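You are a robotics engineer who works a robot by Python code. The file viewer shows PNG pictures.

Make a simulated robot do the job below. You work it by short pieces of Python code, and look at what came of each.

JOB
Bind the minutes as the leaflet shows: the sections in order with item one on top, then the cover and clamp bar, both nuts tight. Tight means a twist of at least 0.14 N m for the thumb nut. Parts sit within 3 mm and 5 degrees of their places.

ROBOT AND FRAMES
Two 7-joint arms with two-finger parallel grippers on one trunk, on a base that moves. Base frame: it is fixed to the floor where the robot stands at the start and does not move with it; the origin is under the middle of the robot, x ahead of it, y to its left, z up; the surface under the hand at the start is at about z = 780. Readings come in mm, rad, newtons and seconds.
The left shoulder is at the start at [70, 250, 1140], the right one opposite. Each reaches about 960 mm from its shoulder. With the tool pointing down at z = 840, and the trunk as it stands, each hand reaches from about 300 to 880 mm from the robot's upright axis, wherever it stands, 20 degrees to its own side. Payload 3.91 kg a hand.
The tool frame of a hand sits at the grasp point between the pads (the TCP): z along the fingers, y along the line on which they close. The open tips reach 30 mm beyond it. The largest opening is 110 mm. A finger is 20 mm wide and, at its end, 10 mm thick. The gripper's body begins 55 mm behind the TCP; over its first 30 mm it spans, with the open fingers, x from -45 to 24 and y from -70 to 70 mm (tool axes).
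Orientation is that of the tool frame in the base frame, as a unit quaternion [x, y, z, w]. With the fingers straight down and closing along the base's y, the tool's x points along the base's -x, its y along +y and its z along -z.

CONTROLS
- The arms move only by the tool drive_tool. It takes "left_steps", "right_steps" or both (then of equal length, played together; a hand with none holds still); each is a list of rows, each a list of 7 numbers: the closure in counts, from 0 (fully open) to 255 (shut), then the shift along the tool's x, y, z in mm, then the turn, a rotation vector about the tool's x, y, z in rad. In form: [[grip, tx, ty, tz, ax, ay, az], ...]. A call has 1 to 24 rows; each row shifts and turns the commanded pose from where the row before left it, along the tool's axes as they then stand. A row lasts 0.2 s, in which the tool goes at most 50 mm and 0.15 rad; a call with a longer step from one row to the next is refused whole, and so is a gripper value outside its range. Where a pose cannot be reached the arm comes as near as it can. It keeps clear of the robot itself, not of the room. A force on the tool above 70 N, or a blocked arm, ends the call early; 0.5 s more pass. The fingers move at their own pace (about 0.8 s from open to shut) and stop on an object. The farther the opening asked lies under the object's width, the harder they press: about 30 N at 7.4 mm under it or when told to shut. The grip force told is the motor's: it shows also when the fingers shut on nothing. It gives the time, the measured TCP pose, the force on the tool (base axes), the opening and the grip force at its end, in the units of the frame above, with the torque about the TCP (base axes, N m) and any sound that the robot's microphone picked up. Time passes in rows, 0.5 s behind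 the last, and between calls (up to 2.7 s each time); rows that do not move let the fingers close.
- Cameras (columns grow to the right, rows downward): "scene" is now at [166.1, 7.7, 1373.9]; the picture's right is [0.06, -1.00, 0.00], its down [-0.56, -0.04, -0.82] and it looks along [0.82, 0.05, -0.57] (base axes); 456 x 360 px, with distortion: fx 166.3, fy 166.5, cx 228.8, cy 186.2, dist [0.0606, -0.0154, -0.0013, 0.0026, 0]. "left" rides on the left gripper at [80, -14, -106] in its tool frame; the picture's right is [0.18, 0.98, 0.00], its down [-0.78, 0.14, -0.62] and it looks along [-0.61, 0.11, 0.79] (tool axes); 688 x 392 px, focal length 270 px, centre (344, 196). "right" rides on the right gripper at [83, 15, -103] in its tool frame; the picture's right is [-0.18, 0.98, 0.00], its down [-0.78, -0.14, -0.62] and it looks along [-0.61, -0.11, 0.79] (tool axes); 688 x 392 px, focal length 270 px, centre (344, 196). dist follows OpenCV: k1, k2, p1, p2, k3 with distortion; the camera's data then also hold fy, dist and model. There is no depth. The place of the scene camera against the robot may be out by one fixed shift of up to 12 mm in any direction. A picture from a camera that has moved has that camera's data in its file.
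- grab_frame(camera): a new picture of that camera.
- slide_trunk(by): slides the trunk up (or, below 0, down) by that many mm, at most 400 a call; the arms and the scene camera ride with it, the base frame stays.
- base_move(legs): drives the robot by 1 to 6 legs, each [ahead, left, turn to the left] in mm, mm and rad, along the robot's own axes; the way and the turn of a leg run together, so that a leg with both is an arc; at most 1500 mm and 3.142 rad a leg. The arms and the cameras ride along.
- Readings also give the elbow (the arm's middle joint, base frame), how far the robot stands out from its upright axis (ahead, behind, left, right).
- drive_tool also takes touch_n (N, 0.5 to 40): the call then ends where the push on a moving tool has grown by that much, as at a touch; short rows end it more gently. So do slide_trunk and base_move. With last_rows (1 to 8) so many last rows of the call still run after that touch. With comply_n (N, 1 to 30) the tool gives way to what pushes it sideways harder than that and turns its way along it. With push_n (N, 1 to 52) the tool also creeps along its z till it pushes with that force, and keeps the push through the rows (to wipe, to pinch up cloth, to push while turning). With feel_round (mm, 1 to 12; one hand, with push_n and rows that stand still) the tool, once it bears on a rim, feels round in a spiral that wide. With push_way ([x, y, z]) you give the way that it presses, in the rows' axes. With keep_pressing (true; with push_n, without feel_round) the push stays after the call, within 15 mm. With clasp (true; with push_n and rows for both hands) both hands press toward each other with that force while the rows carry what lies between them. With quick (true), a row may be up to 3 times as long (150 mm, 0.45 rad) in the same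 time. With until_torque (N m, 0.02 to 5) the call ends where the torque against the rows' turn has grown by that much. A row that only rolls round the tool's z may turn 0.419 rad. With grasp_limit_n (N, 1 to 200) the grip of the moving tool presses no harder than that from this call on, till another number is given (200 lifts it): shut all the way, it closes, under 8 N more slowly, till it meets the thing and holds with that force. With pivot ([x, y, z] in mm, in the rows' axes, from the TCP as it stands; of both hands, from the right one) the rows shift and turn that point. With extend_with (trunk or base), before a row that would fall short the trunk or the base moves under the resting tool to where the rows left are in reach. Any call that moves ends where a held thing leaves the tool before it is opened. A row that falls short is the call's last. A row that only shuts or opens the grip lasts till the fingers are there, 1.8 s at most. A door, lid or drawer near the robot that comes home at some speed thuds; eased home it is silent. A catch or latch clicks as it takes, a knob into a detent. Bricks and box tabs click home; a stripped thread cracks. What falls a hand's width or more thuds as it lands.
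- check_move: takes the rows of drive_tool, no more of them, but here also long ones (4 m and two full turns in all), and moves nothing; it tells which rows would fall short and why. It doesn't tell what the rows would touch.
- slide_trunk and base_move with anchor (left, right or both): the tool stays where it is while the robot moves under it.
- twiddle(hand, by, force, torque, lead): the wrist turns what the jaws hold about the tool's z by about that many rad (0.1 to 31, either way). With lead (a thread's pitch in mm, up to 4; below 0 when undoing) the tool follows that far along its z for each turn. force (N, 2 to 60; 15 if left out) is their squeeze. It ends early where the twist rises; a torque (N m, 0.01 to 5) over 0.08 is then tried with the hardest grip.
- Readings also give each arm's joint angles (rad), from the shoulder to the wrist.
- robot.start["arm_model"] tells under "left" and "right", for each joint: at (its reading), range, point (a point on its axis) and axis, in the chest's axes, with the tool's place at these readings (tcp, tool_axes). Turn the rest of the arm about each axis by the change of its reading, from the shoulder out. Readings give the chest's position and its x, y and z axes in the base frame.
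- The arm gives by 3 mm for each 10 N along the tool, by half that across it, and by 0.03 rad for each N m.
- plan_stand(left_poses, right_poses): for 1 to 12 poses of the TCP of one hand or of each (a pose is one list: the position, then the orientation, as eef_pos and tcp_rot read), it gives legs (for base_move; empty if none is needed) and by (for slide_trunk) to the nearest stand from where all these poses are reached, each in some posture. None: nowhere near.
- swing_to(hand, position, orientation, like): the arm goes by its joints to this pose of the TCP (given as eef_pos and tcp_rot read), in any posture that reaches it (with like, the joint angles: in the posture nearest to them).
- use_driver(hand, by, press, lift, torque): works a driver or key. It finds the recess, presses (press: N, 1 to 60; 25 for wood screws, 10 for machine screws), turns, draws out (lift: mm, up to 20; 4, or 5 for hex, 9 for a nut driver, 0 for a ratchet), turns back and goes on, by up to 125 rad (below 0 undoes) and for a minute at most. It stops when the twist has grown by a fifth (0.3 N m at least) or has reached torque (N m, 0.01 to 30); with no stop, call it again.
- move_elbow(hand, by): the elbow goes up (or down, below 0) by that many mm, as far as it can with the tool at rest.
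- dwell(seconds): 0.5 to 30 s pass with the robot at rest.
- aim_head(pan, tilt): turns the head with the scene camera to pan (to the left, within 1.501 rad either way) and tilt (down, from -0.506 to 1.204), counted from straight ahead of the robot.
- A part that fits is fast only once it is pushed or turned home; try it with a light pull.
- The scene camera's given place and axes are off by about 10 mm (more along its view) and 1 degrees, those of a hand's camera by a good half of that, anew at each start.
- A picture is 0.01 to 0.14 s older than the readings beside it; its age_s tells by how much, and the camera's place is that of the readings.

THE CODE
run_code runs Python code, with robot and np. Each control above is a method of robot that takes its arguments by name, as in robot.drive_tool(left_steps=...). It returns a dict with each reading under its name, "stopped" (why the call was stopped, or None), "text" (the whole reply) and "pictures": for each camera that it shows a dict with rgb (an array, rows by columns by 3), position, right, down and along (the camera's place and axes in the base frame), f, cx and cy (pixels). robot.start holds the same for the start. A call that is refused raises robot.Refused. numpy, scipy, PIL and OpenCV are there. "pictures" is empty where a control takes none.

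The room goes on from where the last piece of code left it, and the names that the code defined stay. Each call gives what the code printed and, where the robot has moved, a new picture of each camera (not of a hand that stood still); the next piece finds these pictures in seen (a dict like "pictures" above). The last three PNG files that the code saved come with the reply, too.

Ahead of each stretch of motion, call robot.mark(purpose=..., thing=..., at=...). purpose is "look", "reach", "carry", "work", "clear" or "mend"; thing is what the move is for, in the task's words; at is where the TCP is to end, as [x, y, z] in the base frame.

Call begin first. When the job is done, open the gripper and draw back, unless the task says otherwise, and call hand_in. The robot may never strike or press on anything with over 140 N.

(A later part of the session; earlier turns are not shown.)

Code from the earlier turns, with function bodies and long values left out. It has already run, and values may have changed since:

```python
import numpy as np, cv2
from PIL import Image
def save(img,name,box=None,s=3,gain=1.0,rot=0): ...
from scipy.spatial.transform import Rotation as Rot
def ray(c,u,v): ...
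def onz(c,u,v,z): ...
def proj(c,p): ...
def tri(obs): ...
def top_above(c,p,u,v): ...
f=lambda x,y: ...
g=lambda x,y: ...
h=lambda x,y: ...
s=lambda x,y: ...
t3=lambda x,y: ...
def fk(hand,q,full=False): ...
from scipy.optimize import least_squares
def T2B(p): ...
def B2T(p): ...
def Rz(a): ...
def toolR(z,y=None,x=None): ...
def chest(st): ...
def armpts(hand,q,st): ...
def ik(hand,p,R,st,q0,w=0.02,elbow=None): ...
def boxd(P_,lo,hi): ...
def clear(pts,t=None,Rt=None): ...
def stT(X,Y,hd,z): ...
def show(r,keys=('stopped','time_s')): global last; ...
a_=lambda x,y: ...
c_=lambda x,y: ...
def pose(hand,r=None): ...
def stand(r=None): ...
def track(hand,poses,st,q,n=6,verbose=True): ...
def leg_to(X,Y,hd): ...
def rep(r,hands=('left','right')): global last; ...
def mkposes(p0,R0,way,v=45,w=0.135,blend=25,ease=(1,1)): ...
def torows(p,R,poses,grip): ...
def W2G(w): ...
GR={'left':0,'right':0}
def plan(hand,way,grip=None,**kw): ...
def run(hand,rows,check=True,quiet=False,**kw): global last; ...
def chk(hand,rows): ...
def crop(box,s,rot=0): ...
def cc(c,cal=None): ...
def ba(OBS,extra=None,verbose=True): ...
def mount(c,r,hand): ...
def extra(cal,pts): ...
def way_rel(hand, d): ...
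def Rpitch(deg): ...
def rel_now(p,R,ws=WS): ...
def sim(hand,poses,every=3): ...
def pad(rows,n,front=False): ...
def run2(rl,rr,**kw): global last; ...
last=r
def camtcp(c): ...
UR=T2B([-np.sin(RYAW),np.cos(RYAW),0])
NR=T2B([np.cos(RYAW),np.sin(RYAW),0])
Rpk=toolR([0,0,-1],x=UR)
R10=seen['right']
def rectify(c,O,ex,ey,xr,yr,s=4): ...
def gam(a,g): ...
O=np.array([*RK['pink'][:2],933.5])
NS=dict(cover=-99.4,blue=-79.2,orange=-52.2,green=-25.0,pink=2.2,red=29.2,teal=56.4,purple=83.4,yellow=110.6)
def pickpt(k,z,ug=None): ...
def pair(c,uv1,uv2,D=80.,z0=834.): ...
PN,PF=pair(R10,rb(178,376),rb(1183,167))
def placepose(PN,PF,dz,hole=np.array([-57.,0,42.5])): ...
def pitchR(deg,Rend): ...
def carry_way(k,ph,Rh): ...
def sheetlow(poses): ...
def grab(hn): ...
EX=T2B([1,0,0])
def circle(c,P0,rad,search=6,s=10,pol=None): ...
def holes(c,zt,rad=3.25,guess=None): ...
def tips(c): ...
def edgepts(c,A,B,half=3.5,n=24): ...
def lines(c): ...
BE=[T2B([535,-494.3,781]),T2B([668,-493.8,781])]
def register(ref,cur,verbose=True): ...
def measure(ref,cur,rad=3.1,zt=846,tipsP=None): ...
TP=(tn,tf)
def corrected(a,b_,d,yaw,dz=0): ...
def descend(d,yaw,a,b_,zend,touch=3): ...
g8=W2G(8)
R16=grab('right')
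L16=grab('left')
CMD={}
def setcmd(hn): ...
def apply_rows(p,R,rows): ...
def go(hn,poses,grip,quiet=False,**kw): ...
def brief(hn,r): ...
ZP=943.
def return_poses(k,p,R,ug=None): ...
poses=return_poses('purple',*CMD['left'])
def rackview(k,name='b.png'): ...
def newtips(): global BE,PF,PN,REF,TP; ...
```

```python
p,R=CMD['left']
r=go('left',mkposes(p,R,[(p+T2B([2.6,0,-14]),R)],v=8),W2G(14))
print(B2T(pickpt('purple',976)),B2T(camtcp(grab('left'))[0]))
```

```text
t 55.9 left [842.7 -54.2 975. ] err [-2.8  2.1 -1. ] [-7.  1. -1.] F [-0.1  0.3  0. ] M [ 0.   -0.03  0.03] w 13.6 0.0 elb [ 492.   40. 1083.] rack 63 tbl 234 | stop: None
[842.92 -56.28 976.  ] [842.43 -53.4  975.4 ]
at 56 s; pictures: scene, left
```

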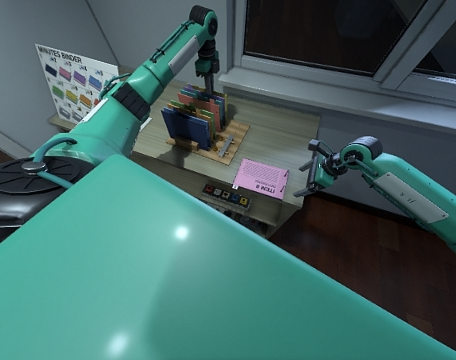

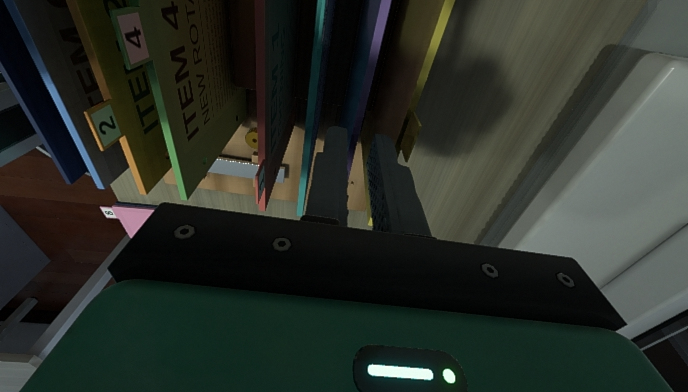

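```python
COV={}
def skew(v): return np.array([[0,-v[2],v[1]],[v[2],0,-v[0]],[-v[1],v[0],0]])
def kprop(hn,dp):
    F=np.eye(6);F[:3,3:]=-skew(dp);COV[hn]=F@COV[hn]@F.T+np.diag([.15**2]*3+[.0003**2]*3)
def kupd(hn,sp=1.2,sr=.004):
    p,R=pose(hn);pc,Rc=CMD[hn];y=np.r_[p-pc,Rot.from_matrix(R@Rc.T).as_rotvec()]
    K=COV[hn]@np.linalg.inv(COV[hn]+np.diag([sp**2]*3+[sr**2]*3));x=K@y;COV[hn]=(np.eye(6)-K)@COV[hn]
    CMD[hn]=(pc+x[:3],Rot.from_rotvec(x[3:]).as_matrix()@Rc)
for hn in ('left','right'): COV[hn]=np.diag([1.2**2]*3+[.004**2]*3)
kprop('left',T2B([364,367,175]));kupd('left')
def go(hn,poses,grip,quiet=False,sp=1.3,**kw):
    p,R=CMD[hn];rows=torows(p,R,poses,grip)
    r=run(hn,rows,quiet=True,**kw)
    if r['stopped']:
        pr=pose(hn)[0];i=int(np.argmin([np.linalg.norm(a-pr) for a,_ in poses]))
        CMD[hn]=(pr,poses[i][1]);COV[hn][:3,:]=0;COV[hn][:,:3]=0;COV[hn][:3,:3]=np.eye(3)*1.3**2
        if not quiet: brief(hn,r)
    else:
        CMD[hn]=apply_rows(p,R,rows);kprop(hn,CMD[hn][0]-p)
        if not quiet: brief(hn,r)
        kupd(hn,sp)
    return r
print(B2T(CMD['left'][0]),B2T(CMD['left'][1][:,2]),np.sqrt(np.diag(COV['left']))*[1,1,1,1e3,1e3,1e3])
def grip_sheet(k,ug=None,zp=None):
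    p,R=CMD['left'];pk=pickpt(k,zp or ZP,ug)
    robot.mark(purpose='reach',thing=NAME[k],at=pk.round().tolist())
    poses=mkposes(p,R,[(np.array([*pk[:2],min(p[2]-5,970)]),Rpk),(pk,Rpk)],v=18,blend=6);n=len(poses);g0=GR['left']
    return go('left',poses+[poses[-1]],lambda i,_:g0 if i<n else 255)
NAME=dict(pink='pink section (item eight)',purple='purple section (item seven)',blue='blue section (item six)',teal='teal section (item five)',green='green section (item four)',yellow='yellow section (item three)',orange='orange section (item two)',red='red section (item one)',cover='cover')
HOLE=np.array([-57.2,0,38.8])
def carry_poses(k,ph,Rh,p,R):
    x0=B2T(p)[0]
    way=[(p+[0,0,58],R),(p+[0,0,72]-UR*235,R),(T2B([(x0+540)/2-25,-345,975]),pitchR(45,Rh)),(ph+T2B([4,22,46]),pitchR(87,Rh)),(ph+[0,0,13],Rh)]
    return mkposes(p,R,way,v=48,w=.145,blend=30)+[(ph+[0,0,5],Rh),(ph,Rh)]
def carry_sheet(k,dz=9.6):
    ph,Rh=placepose(PN,PF,dz,HOLE);poses=carry_poses(k,ph,Rh,*CMD['left'])
    robot.mark(purpose='carry',thing=NAME[k],at=ph.round().tolist())
    t=robot.check_move(left_steps=torows(*CMD['left'],poses,255)[:24])['text']
    assert 'every row is in reach' in t,t
    return go('left',poses,255)
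r=grip_sheet('purple')
assert 3<r['left_grip_width']<5
r=carry_sheet('purple')
Rn=grab('right');a,b_,d,yaw=measure(REF,Rn,tipsP=TP)
```

```text
[843.7  -54.54 974.91] [ 0. -0. -1.] [0.94 0.96 1.01 2.52 2.4  2.19]
t 57.8 left [842.  -57.5 942.6] err [-1.  -1.2 -0.4] [-6.  3. -1.] F [-0.4  1.   0.7] M [-0.04 -0.02 -0.02] w 3.9 30.2 elb [ 487.   39. 1069.] rack 30 tbl 202 | stop: None
t 63.2 left [ 525.5 -424.9  847.4] err [ 2.4 -1.1 -0.6] [ 0.  0. -2.] F [ 0.7  0.1 -1.1] M [-0.05  0.09  0.01] w 4.0 30.2 elb [379. -61. 876.] rack 163 tbl 34 | stop: None
reg [1.92 1.54 0.32] 0.0027 res [ 0.07 -0.05 -0.02  0.03 -0.   -0.02] rms [np.float64(0.07), np.float64(0.06), np.float64(0.05), np.float64(0.07), np.float64(0.05), np.float64(0.05)]
holes [ 567.48 -479.64  848.29] [ 647.47 -478.23  848.29] score [0.75, 0.69] shift [-5.01 -1.31 -9.89] yaw deg -0.41
at 63 s; pictures: scene, left, a.png
```

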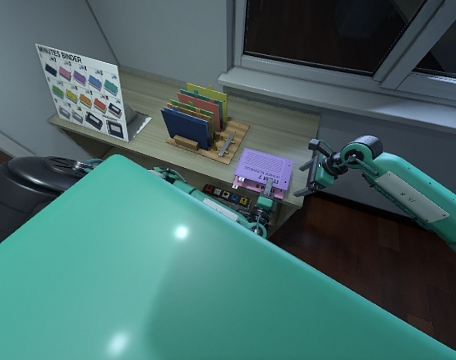

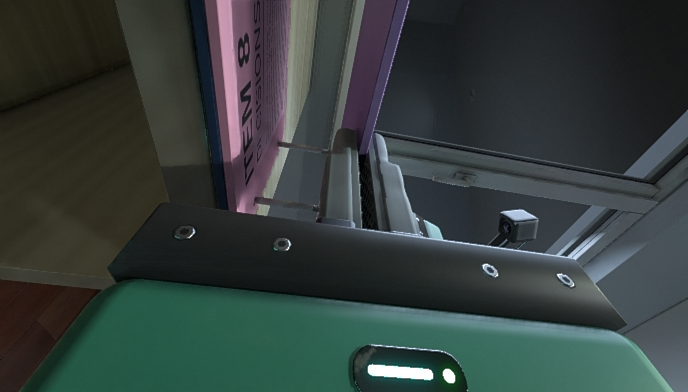

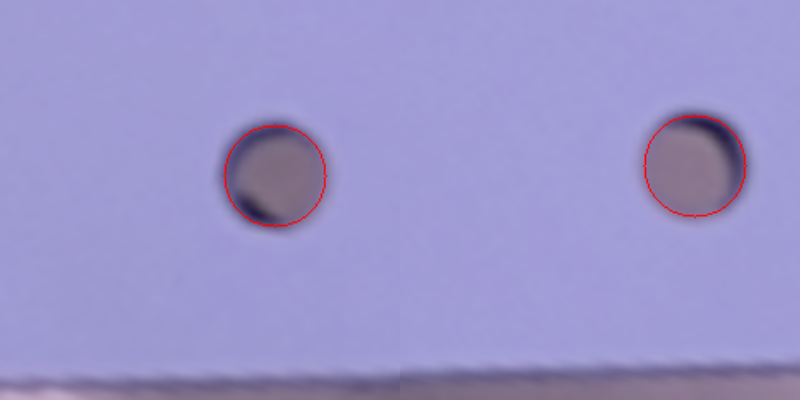

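```python
def corrected(a,b_,d,yaw,dz=0):
    pm,_=pose('left');p,R=CMD['left'];m=(a+b_)/2;Q=Rz(yaw)
    return m+Q@(p-m)+[d[0],d[1],dz],Q@R
def nudge(dz=0):
    global a,b_,d,yaw
    p1,R1=corrected(a,b_,d,yaw,dz)
    go('left',mkposes(*CMD['left'],[(p1,R1)],v=6),255)
    a,b_,d,yaw=measure(REF,grab('right'),tipsP=TP,zt=a[2]+dz)
TL0=[[onz(cc(R10),*uv,780) for uv in l[0]] for l in lines(R10)[0][:2]]
def newtips():
    global PN,PF,REF,TP,BE
    c=grab('right');o=[circle(c,g_,1.9,search=5) for g_ in (PN,PF)];l1=lines(c)[0][:2]
    def mod(x):
        k=dict(c);Q=Rz(x[3]);k['position']=c['position']+x[:3]
        for n_ in ('right','down','along'): k[n_]=Q@c[n_]
        return k
    def res(x):
        k=mod(x);e=[]
        for (A,B),l in zip(TL0,l1):
            nn=np.cross([0,0,1],(B-A)/np.linalg.norm(B-A));e+=[(onz(cc(k),*uv,780)-A)@nn/.1 for uv in l[0]]
        return e+list(x[:3]/1.2)+[x[3]/.003,(pair(k,o[0][0],o[1][0])[0][2]-838.6)/.3]
    REF=mod(least_squares(res,np.zeros(4)).x)
    A,B=pair(REF,o[0][0],o[1][0]);print('tips',B2T(A),B2T(B),[round(x[1],2) for x in o])
    Image.fromarray(np.hstack([x[2] for x in o])).save('c.png')
    PN,PF=A,B;TP=(A,B);dx=(B-A)/80;dy=np.cross([0,0,1],dx)
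    BE=[np.array([*(A-dx*25-dy*13.2)[:2],781]),np.array([*(B+dx*25-dy*13.2)[:2],781])]
nudge(-1.5)
```

```text
t 64.0 left [ 520.5 -424.8  847. ] err [1.3 0.1 0.7] [-0.  0.  5.] F [-0.4  1.  -1. ] M [-0.07  0.08  0.  ] w 3.9 30.0 elb [379. -62. 874.] rack 166 tbl 38 | stop: None
reg [2.12 1.49 0.4 ] 0.002 res [ 0.03 -0.02 -0.    0.02 -0.01 -0.02] rms [np.float64(0.07), np.float64(0.06), np.float64(0.05), np.float64(0.08), np.float64(0.05), np.float64(0.07)]
holes [ 562.78 -479.87  846.81] [ 642.76 -478.43  846.81] score [0.67, 0.69] shift [-0.3 -1.1 -8.4] yaw deg -0.43
at 64 s; pictures: scene, left, a.png
```

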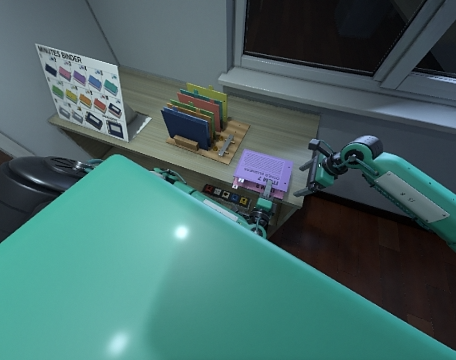

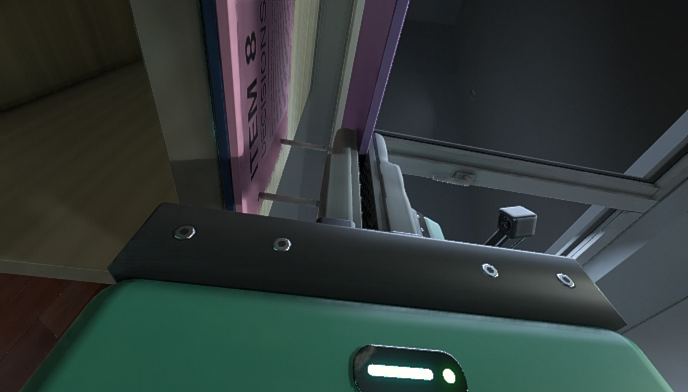

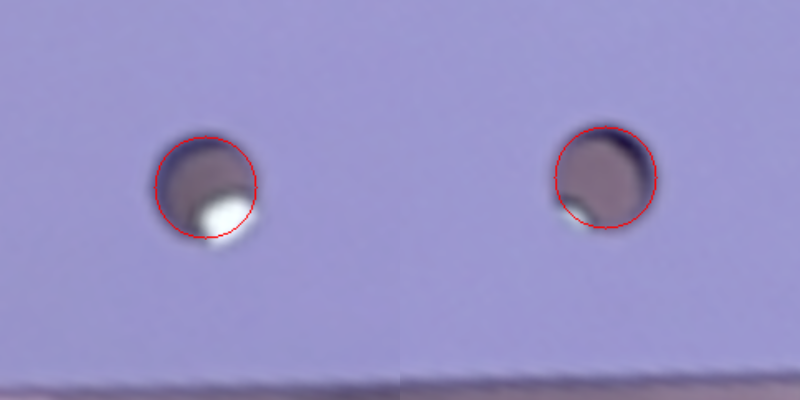

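```python
def engage(depth=5.0,thick=4.6,touch=3):
    """lower until the top face is `depth` under the tips"""
    drop=a[2]-(PN[2]-depth+3)
    p1,R1=corrected(a,b_,d,yaw,-.8);n=max(2,int(np.ceil((drop-.8)/2.6)))
    poses=[(p1,R1)]+[(p1-[0,0,(drop-.8)*(i+1)/n],R1) for i in range(n)]
    r=go('left',poses,255,touch_n=touch)
    c=grab('right');save(c['rgb'],'b.png',(230,10,500,140),4,1.2)
    o=[circle(c,g_,1.9,search=3) for g_ in (PN,PF)];print('tip scores',[round(x[1],2) for x in o])
    return r,c
def slide(zend,touch=8):
    p,R=CMD['left']
    return go('left',mkposes(p,R,[(np.array([p[0],p[1],zend]),R)],v=5,ease=(0,0)),255,touch_n=touch)
robot.mark(purpose='work',thing=NAME['purple'],at=[*pose('left')[0][:2].round().tolist(),805])
r,c=engage()
```

```text
t 65.3 left [ 520.6 -426.8  835.2] err [ 1.  -1.3 -0.9] [ 0. -6.  1.] F [ 0.5  0.1 -0.9] M [-0.06  0.08  0.03] w 3.9 30.1 elb [375. -61. 874.] rack 168 tbl 35 | stop: None
tip scores [0.67, 0.55]
at 65 s; pictures: scene, left, b.png
```

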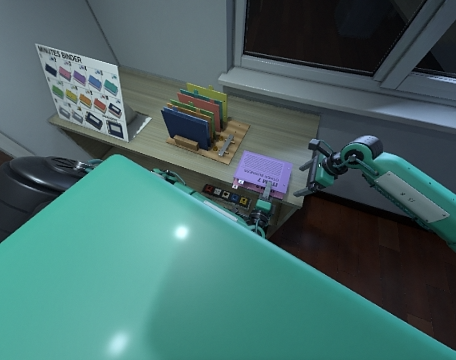

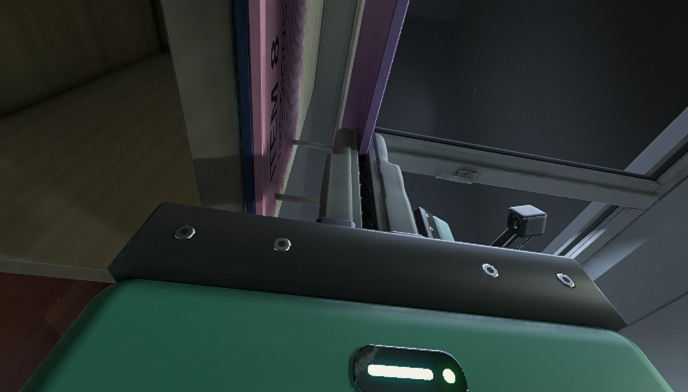

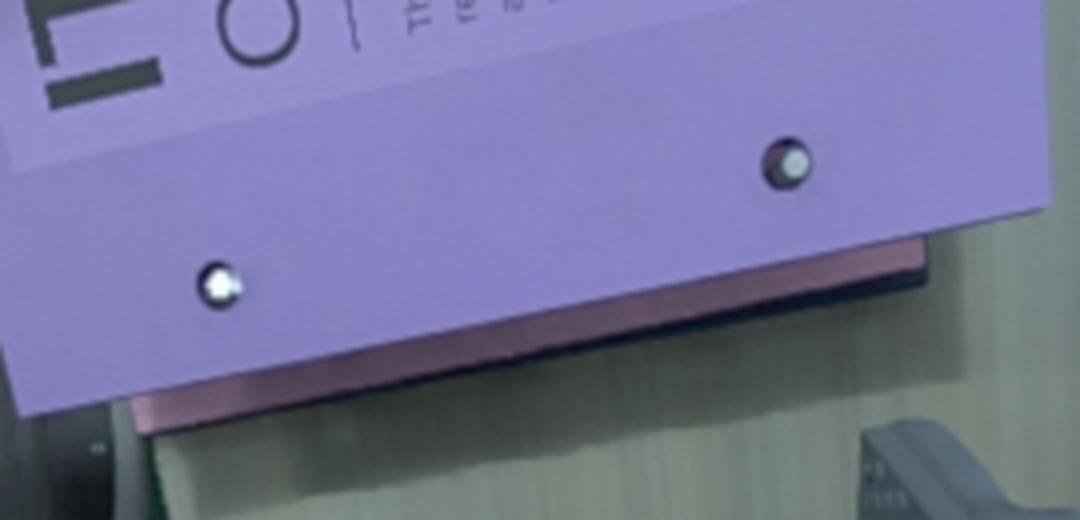

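```python
def release_to(k,zs=978,wopen=14,ug=None,w0=8):
    p,R=CMD['left'];back=-R[:,2]
    poses=[(p,R)]+[(p+back*s_,R) for s_ in (9,22,36)]
    p1=p+back*47;pp_=pickpt(k,zs,ug);x0=B2T(pp_)[0]
    way=[(p1,R),(np.array([*(p1+T2B([2,14,0]))[:2],max(p1[2]+55,875)]),pitchR(82,R)),(T2B([(x0+480)/2-25,-300,990]),pitchR(42,R)),(pp_+T2B([-6,-40,42]),pitchR(3,R)),(pp_+[0,0,16],Rpk)]
    poses+=mkposes(*poses[-1],way,v=48,w=.145,blend=30)+[(pp_+[0,0,6],Rpk),(pp_,Rpk)]
    assert len(poses)<=24,len(poses)
    gf=lambda i,n:W2G(w0) if i<7 else W2G(wopen)
    t=robot.check_move(left_steps=torows(p,R,poses,gf))['text'];assert 'every row is in reach' in t,t
    lowest=min((a_+b__@np.array([0,0,30]))[2] for a_,b__ in poses[:-2] if B2T(a_)[1]>-150 and B2T(a_)[0]>620);assert lowest>955,lowest
    robot.mark(purpose='reach',thing=NAME[k],at=pickpt(k,ZP,ug).round().tolist())
    r=go('left',poses,gf,sp=2)
    rackview(k);newtips();return r
r=slide(805.2)
if not r['stopped']: r=release_to('blue')
save(REF['rgb'],'a.png',(200,0,520,160),4,1.2)
```

```text
t 67.1 left [ 519.4 -424.9  805.2] err [-0.6  0.8  0. ] [ 1. -2.  0.] F [ 0.5 -0.7 -0.3] M [-0.03  0.05 -0.07] w 4.0 29.8 elb [367. -61. 869.] rack 177 tbl 36 | stop: None
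t 72.4 left [681.2 -47.  976.8] err [ 0.7  0.2 -1.2] [-3.  3. -1.] F [-0.2  0.5  0.1] M [ 0.03 -0.03 -0.01] w 13.4 0.0 elb [ 375.  154. 1095.] rack 64 tbl 236 | stop: None
tips [ 560.34 -480.32  838.58] [ 640.34 -479.8   838.58] [0.63, 0.63]
at 72 s; pictures: scene, left, b.png, c.png, a.png
```

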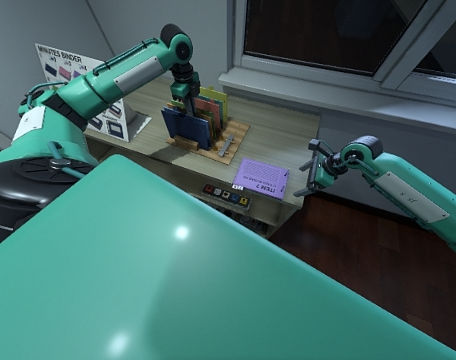

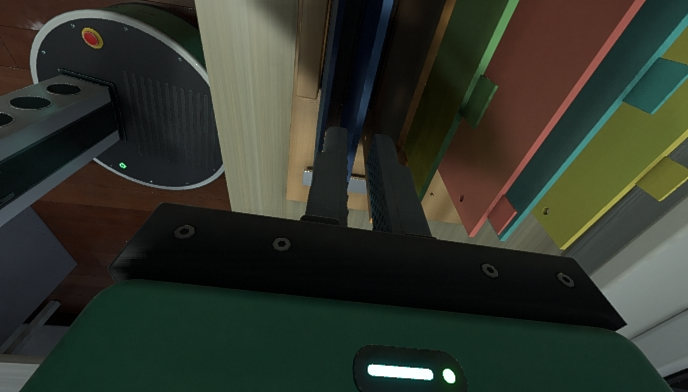

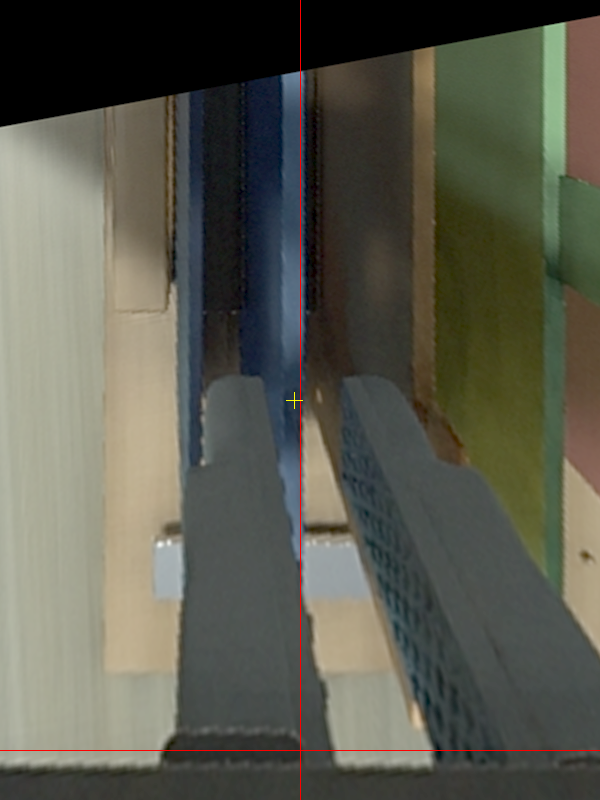

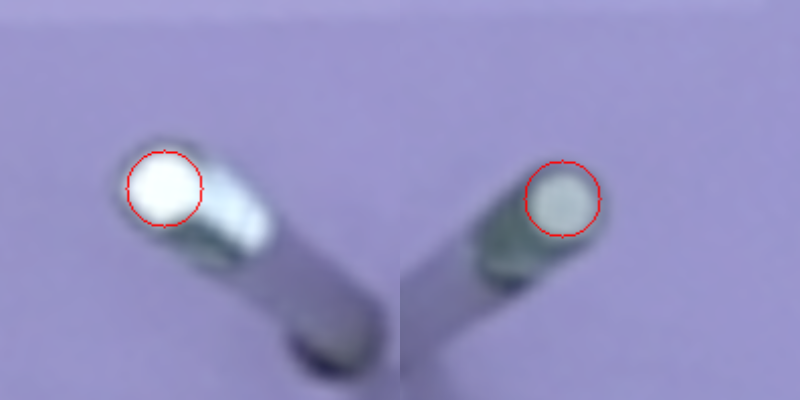

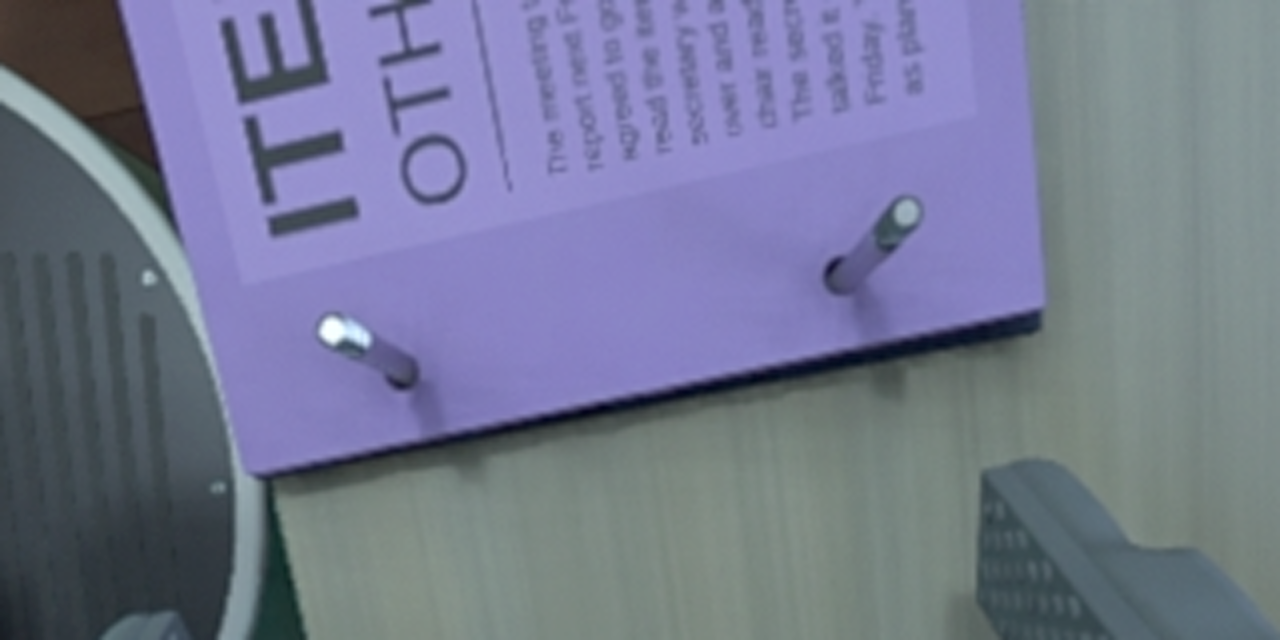

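```python
HOLE=np.array([-57.1,0,39.8])
def fetch(k,**kw):
    global a,b_,d,yaw
    r=grip_sheet(k,**kw);assert not r['stopped'] and 1<r['left_grip_width']<5.5
    r=carry_sheet(k);assert not r['stopped']
    a,b_,d,yaw=measure(REF,grab('right'),tipsP=TP,zt=848)
fetch('blue')
```

```text
t 73.7 left [681.1 -48.2 942.6] err [ 0.5 -1.  -0.4] [-3.  3.  2.] F [-0.3 -0.5  1.2] M [ 0.06 -0.    0.03] w 3.7 29.9 elb [ 369.  153. 1089.] rack 30 tbl 202 | stop: None
t 78.4 left [ 519.3 -425.2  850.4] err [-0.9 -1.8  2.2] [-1.  1. -1.] F [-0.5 -0.2 -1.3] M [-0.03  0.09  0.01] w 3.7 30.0 elb [417. -71. 900.] rack 127 tbl 41 | stop: None
reg [1.14 0.1  0.4 ] 0.0007 res [ 0.08 -0.07  0.06 -0.05 -0.1   0.08] rms [np.float64(0.07), np.float64(0.04), np.float64(0.05), np.float64(0.06), np.float64(0.05), np.float64(0.11)]
holes [ 560.41 -479.33  850.44] [ 640.41 -478.73  850.44] score [0.76, 0.75] shift [ -0.06  -1.03 -11.86] yaw deg -0.06
at 78 s; pictures: scene, left, a.png
```

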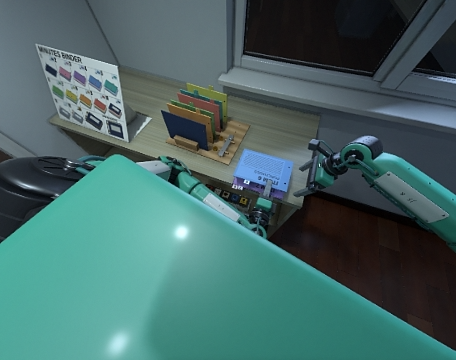

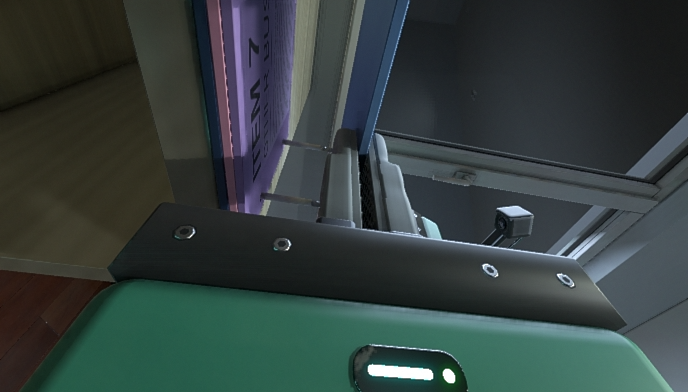

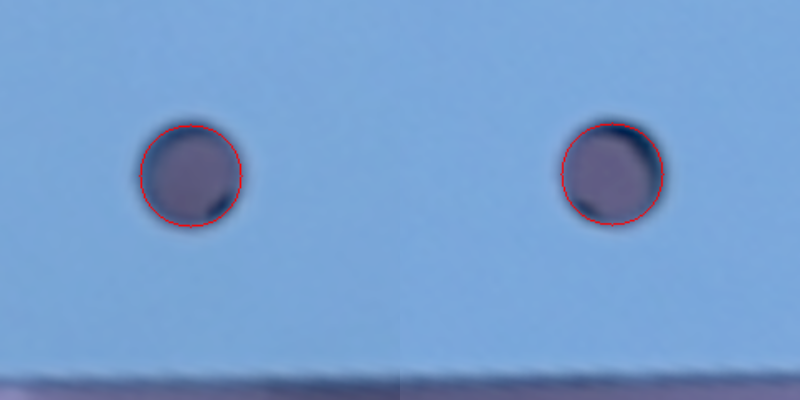

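```python
def thread(k,thick=4.6):
    robot.mark(purpose='work',thing=NAME[k],at=[*pose('left')[0][:2].round().tolist(),815])
    gap=a[2]-thick-PN[2]
    if gap>4 or np.linalg.norm(d[:2])>.9: nudge(-max(0,gap-2.6))
    if np.linalg.norm(d[:2])>1.6: nudge(0)
    assert np.linalg.norm(d[:2])<1.6
    r,c=engage(thick=thick);return r
r=thread('blue')
```

```text
t 79.8 left [ 519.5 -423.6  845. ] err [-0.5  1.1  1.1] [ 2. -0.  1.] F [ 0.2 -0.3 -0.3] M [-0.04  0.1   0.01] w 3.6 30.4 elb [407. -64. 895.] rack 137 tbl 39 | stop: None
reg [1.02 0.05 0.45] 0.001 res [ 0.09 -0.08  0.06 -0.04 -0.09  0.08] rms [np.float64(0.07), np.float64(0.04), np.float64(0.05), np.float64(0.09), np.float64(0.05), np.float64(0.1)]
holes [ 560.29 -478.23  844.42] [ 640.28 -477.41  844.42] score [0.67, 0.69] shift [ 0.06 -2.24 -5.84] yaw deg -0.22
t 80.4 left [ 520.6 -427.8  844.7] err [ 0.4 -1.4  0.6] [1. 1. 4.] F [ 0.6 -0.6 -0.6] M [-0.02  0.11  0.  ] w 3.6 29.9 elb [400. -65. 889.] rack 142 tbl 38 | stop: None
reg [1.3  0.08 0.56] 0.0013 res [ 0.04 -0.04  0.02  0.   -0.03  0.01] rms [np.float64(0.07), np.float64(0.04), np.float64(0.05), np.float64(0.07), np.float64(0.05), np.float64(0.09)]
holes [ 562.34 -481.69  844.82] [ 642.34 -480.88  844.82] score [0.81, 0.79] shift [-2.    1.23 -6.23] yaw deg -0.21
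Traceback (most recent call last):
  File "code46", line 9, in <module>
    r=thread('blue')
  File "code46", line 7, in thread
    assert np.linalg.norm(d[:2])<1.6
           ^^^^^^^^^^^^^^^^^^^^^^^^^
AssertionError
at 80 s; pictures: scene, left, a.png
```

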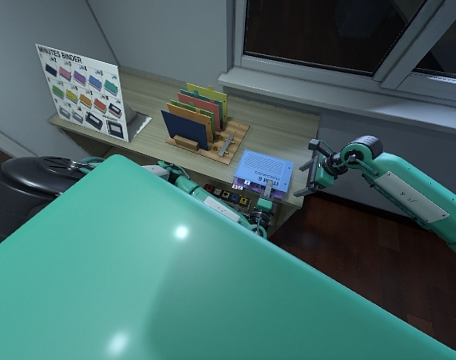

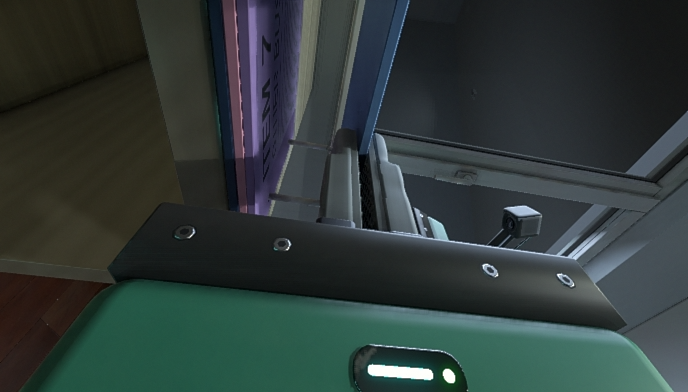

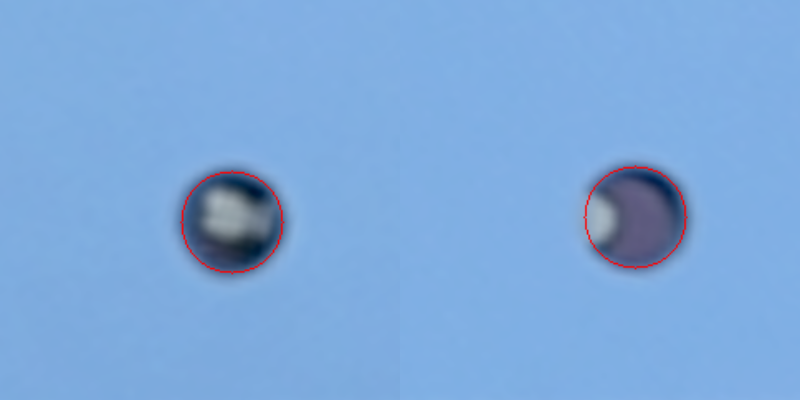

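```python
LOG=[]
_go=go
def go(hn,poses,grip,**kw):
    c0=CMD[hn];r=_go(hn,poses,grip,**kw);LOG.append(dict(hn=hn,c0=c0,poses=poses,r=r));return r
print(np.array(last['left_joint angles']).tolist())
d=T2B([-1.3,1.1,0]);yaw*=.5
r,c=engage(touch=2.5)
print(np.array(last['left_joint angles']).tolist())
```

```text
[0.576, 0.431, -1.656, 1.963, -1.016, -1.805, 0.077]
t 81.7 left [ 520.3 -425.3  835.6] err [ 1.2  0.1 -0.3] [-1. -1. -2.] F [-0.6  0.3 -0.5] M [-0.06  0.11 -0.01] w 3.6 30.1 elb [382. -59. 878.] rack 160 tbl 36 | stop: None
tip scores [0.6, 0.5]
[0.517, 0.438, -1.607, 1.95, -1.059, -1.749, 0.07]
at 82 s; pictures: scene, left, b.png
```

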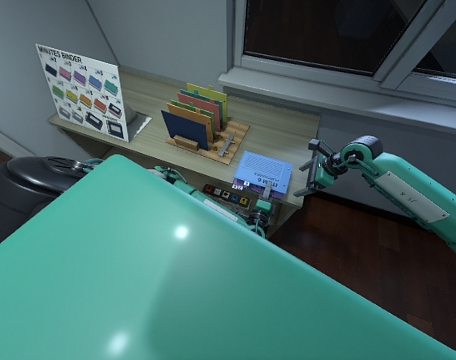

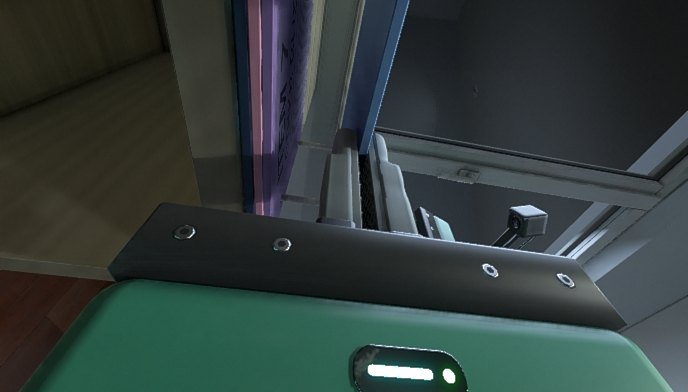

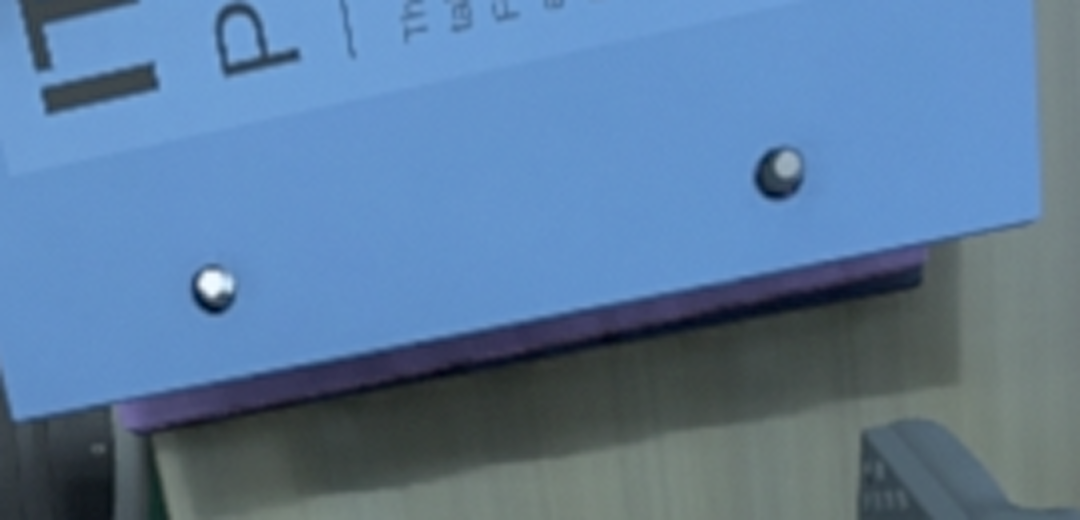

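```python
r=slide(809.6)
if not r['stopped']: r=release_to('teal')
save(REF['rgb'],'a.png',(200,0,520,160),4,1.2)
```

```text
t 83.4 left [ 519.8 -425.   807.7] err [ 0.5  0.4 -1.9] [-2. -0. -1.] F [ 1.  -0.8 -0.7] M [-0.09  0.08  0.05] w 3.6 30.9 elb [376. -63. 875.] rack 169 tbl 36 | stop: None
t 88.7 left [816.1 -53.6 979.2] err [0.2 1.2 1.2] [1. 4. 2.] F [-0.2 -0.1  0.3] M [ 0.    0.   -0.07] w 13.4 0.1 elb [ 472.   65. 1084.] rack 66 tbl 236 | stop: None
tips [ 555.8  -481.11  838.54] [ 635.79 -482.46  838.54] [0.62, 0.7]
at 89 s; pictures: scene, left, b.png, c.png, a.png
```

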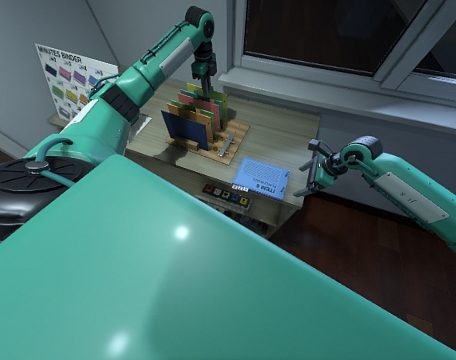

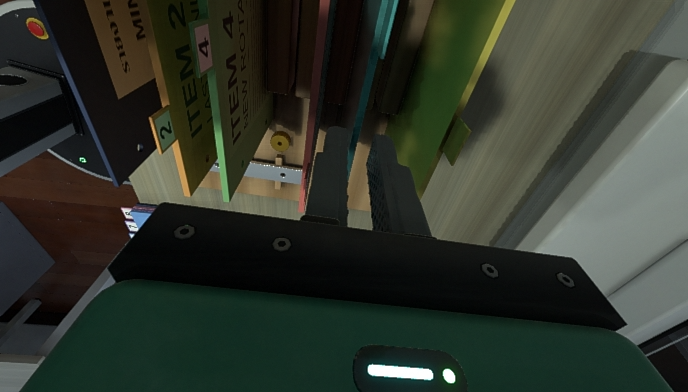

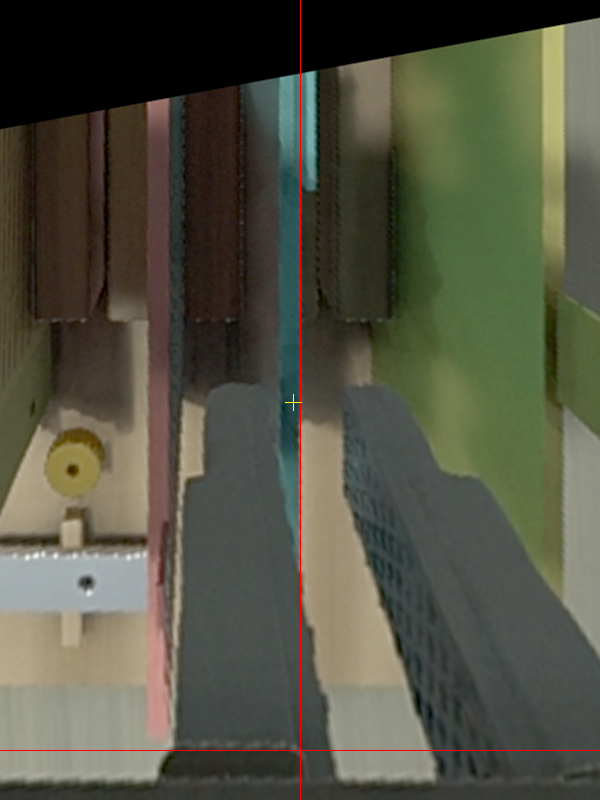

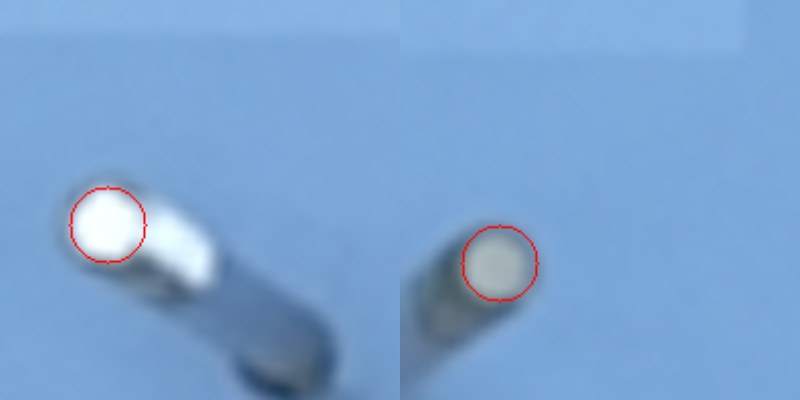

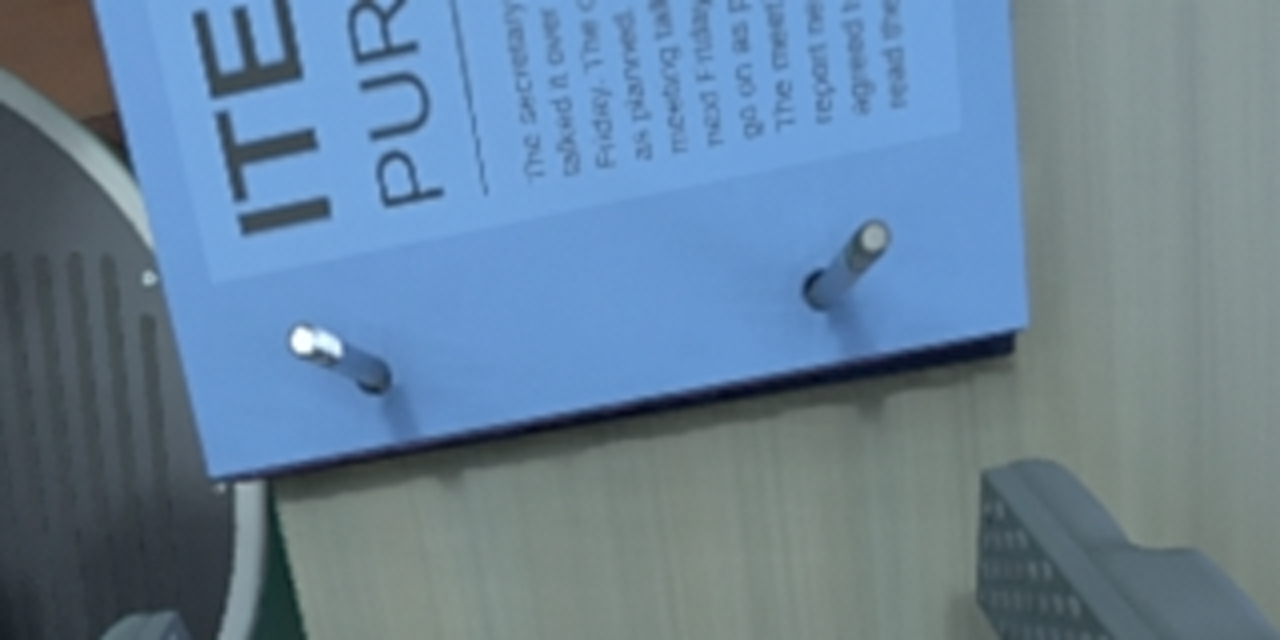

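```python
def relax(wt):
    """allow for the part of the present tracking error that goes away in the next move"""
    global d
    L_=LOG[-1];e=pose('left')[0]-L_['poses'][-1][0];e[2]=0
    d=d+wt*e;print('aim shift',B2T(d)[:2])
fetch('teal');relax(.6)
```

```text
t 89.9 left [815.3 -55.4 941. ] err [-0.6 -0.6 -2. ] [ 1.  4. -1.] F [-0.6  0.   0.7] M [-0.01 -0.    0.03] w 3.6 30.0 elb [ 470.   67. 1068.] rack 28 tbl 200 | stop: None
t 94.7 left [ 515.3 -424.2  848.6] err [-1.7 -0.9  0.5] [1. 3. 0.] F [-0.7 -0.4 -0.8] M [-0.05  0.11 -0.02] w 3.6 29.9 elb [370. -56. 876.] rack 173 tbl 44 | stop: None
reg [-0.11  0.6   1.69] 0.0004 res [ 0.19 -0.19  0.02  0.01 -0.12  0.09] rms [np.float64(0.04), np.float64(0.04), np.float64(0.12), np.float64(0.1), np.float64(0.05), np.float64(0.08)]
holes [ 553.57 -478.44  849.52] [ 633.57 -479.67  849.52] score [0.76, 0.73] shift [  2.22  -2.73 -10.97] yaw deg -0.08
aim shift [ 1.21 -3.26]
at 95 s; pictures: scene, left, a.png
```

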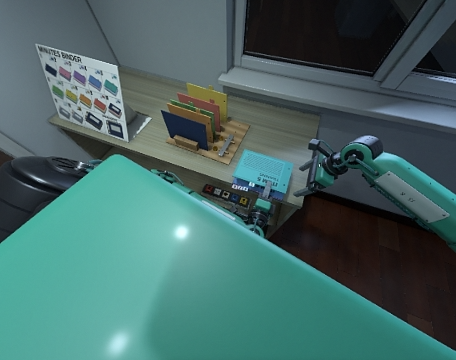

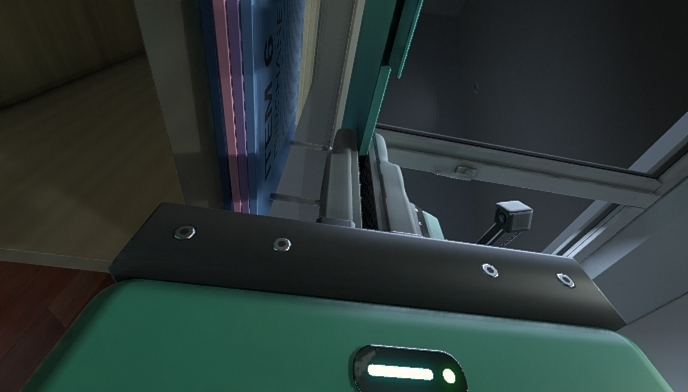

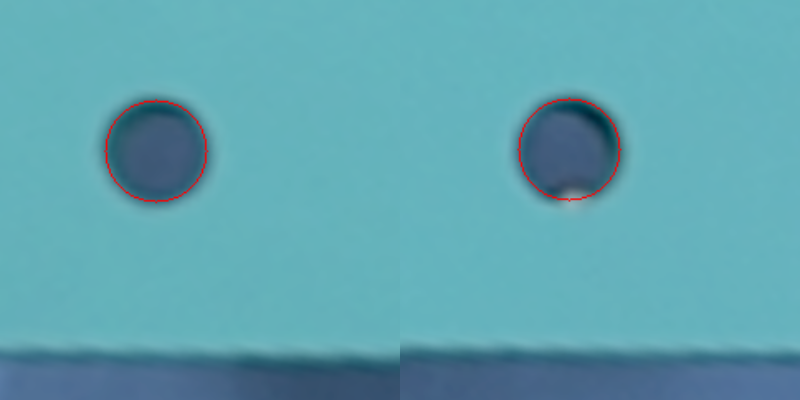

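```python
def thread(k,thick=4.6,zend=None):
    global d,yaw
    robot.mark(purpose='work',thing=NAME[k],at=[*pose('left')[0][:2].round().tolist(),820])
    gap=a[2]-thick-PN[2]
    if np.linalg.norm(d[:2])>1.3:
        nudge(-max(0,gap-3.2))
        if np.linalg.norm(d[:2])>2.6: return None
        d=d*.6;yaw*=.6
    r,c=engage(thick=thick,touch=2.5);return r
r=thread('teal')
```

```text
t 95.9 left [ 516.3 -425.5  843.8] err [-1.7  1.1 -1.3] [ 1. -1.  2.] F [ 0.2  0.  -1.2] M [-0.05  0.06 -0.02] w 3.5 30.1 elb [371. -53. 871.] rack 174 tbl 42 | stop: None
reg [0.11 0.58 1.68] 0.0001 res [ 0.1  -0.1   0.05 -0.02 -0.1   0.07] rms [np.float64(0.04), np.float64(0.04), np.float64(0.12), np.float64(0.08), np.float64(0.04), np.float64(0.08)]
holes [ 555.17 -479.75  845.56] [ 635.16 -481.01  845.56] score [0.68, 0.67] shift [ 0.63 -1.4  -7.02] yaw deg -0.07
t 97.3 left [ 518.2 -427.6  834.6] err [-0.  -0.3 -1.3] [ 2. -0.  4.] F [ 0.1  0.4 -1.4] M [-0.03  0.05  0.04] w 3.5 29.9 elb [367. -58. 869.] rack 176 tbl 38 | stop: None
tip scores [0.55, 0.54]
at 97 s; pictures: scene, left, a.png, b.png
```

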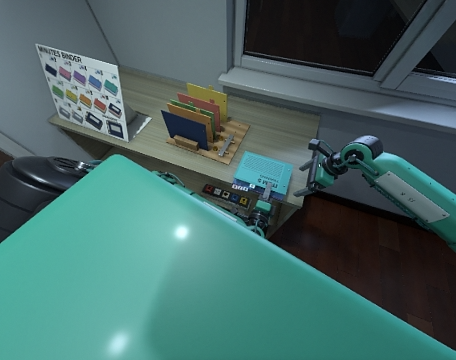

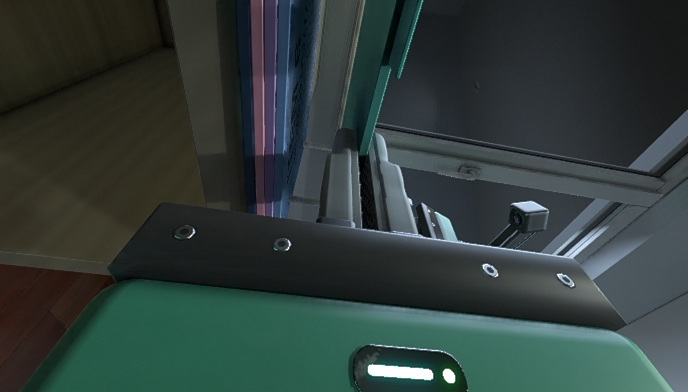

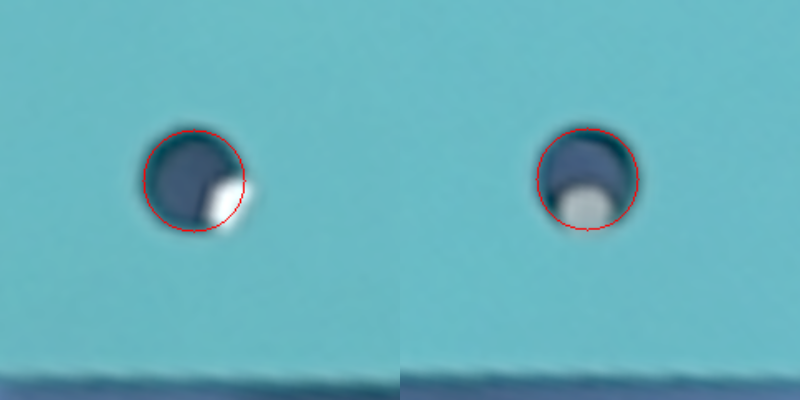

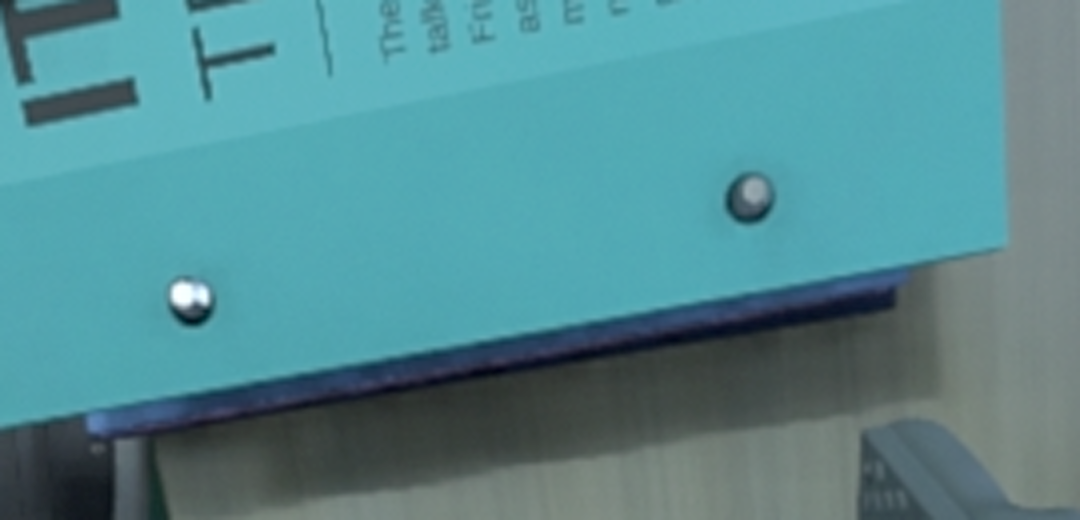

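```python
def frontview(name='a.png',c=None):
    c=c or grab('left');dx=(PF-PN)/80;dy=np.cross([0,0,1],dx)
    O_=np.array([*(PN-dx*34)[:2],0]);im=gam(rectify(cc(c),O_,-dy,np.array([0,0,-1.]),(-150,10),(-850,-770),8),1.8).copy()
    for z in range(770,851,5):
        y=int((850-z)*8);cv2.line(im,(1200 if z%10 else 1170,y),(1280,y),(255,255,0),1)
        if z%10==0: cv2.putText(im,str(z),(1120,y+4),0,.5,(255,255,0),1)
    Image.fromarray(im).save(name);print('tcp by cam',B2T(camtcp(c)[0]))
frontview()
```

```text
tcp by cam [ 517.23 -425.61  835.28]
at 97 s; pictures: a.png
```

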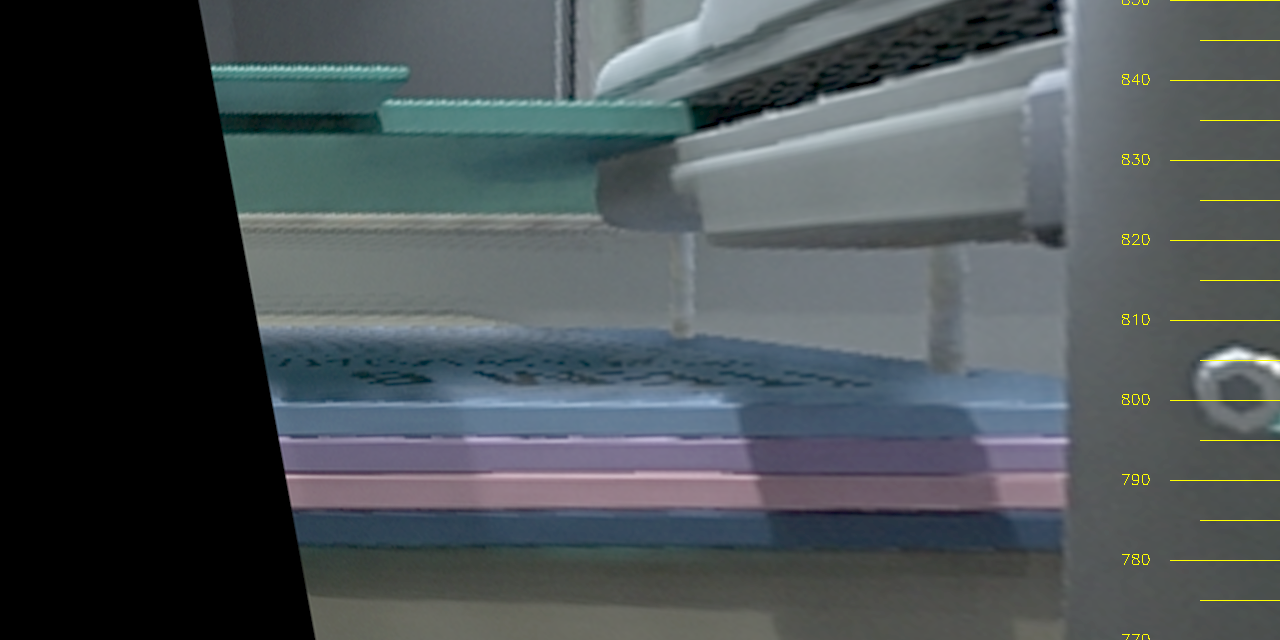

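```python
def zrel(n): return 786.2+4.5*n+16.6
r=slide(zrel(3))
if not r['stopped']: r=release_to('green',w0=7.6)
save(REF['rgb'],'a.png',(200,0,520,160),4,1.2)
```

```text
t 98.5 left [ 517.3 -426.2  817.7] err [-1.   1.   1.4] [-0. -0.  1.] F [-0.9  3.1  0. ] M [-0.09  0.02  0.09] w 3.6 29.7 elb [363. -59. 869.] rack 181 tbl 38 | stop: None
t 103.6 left [734.1 -50.5 979.5] err [-0.6 -0.2  1.5] [ 1. -1. -1.] F [-0.3  0.2  0.7] M [0.03 0.   0.01] w 13.5 0.1 elb [ 416.  123. 1089.] rack 67 tbl 239 | stop: None
tips [ 555.8  -481.19  838.54] [ 635.79 -482.44  838.54] [0.61, 0.61]
at 104 s; pictures: scene, left, b.png, c.png, a.png
```

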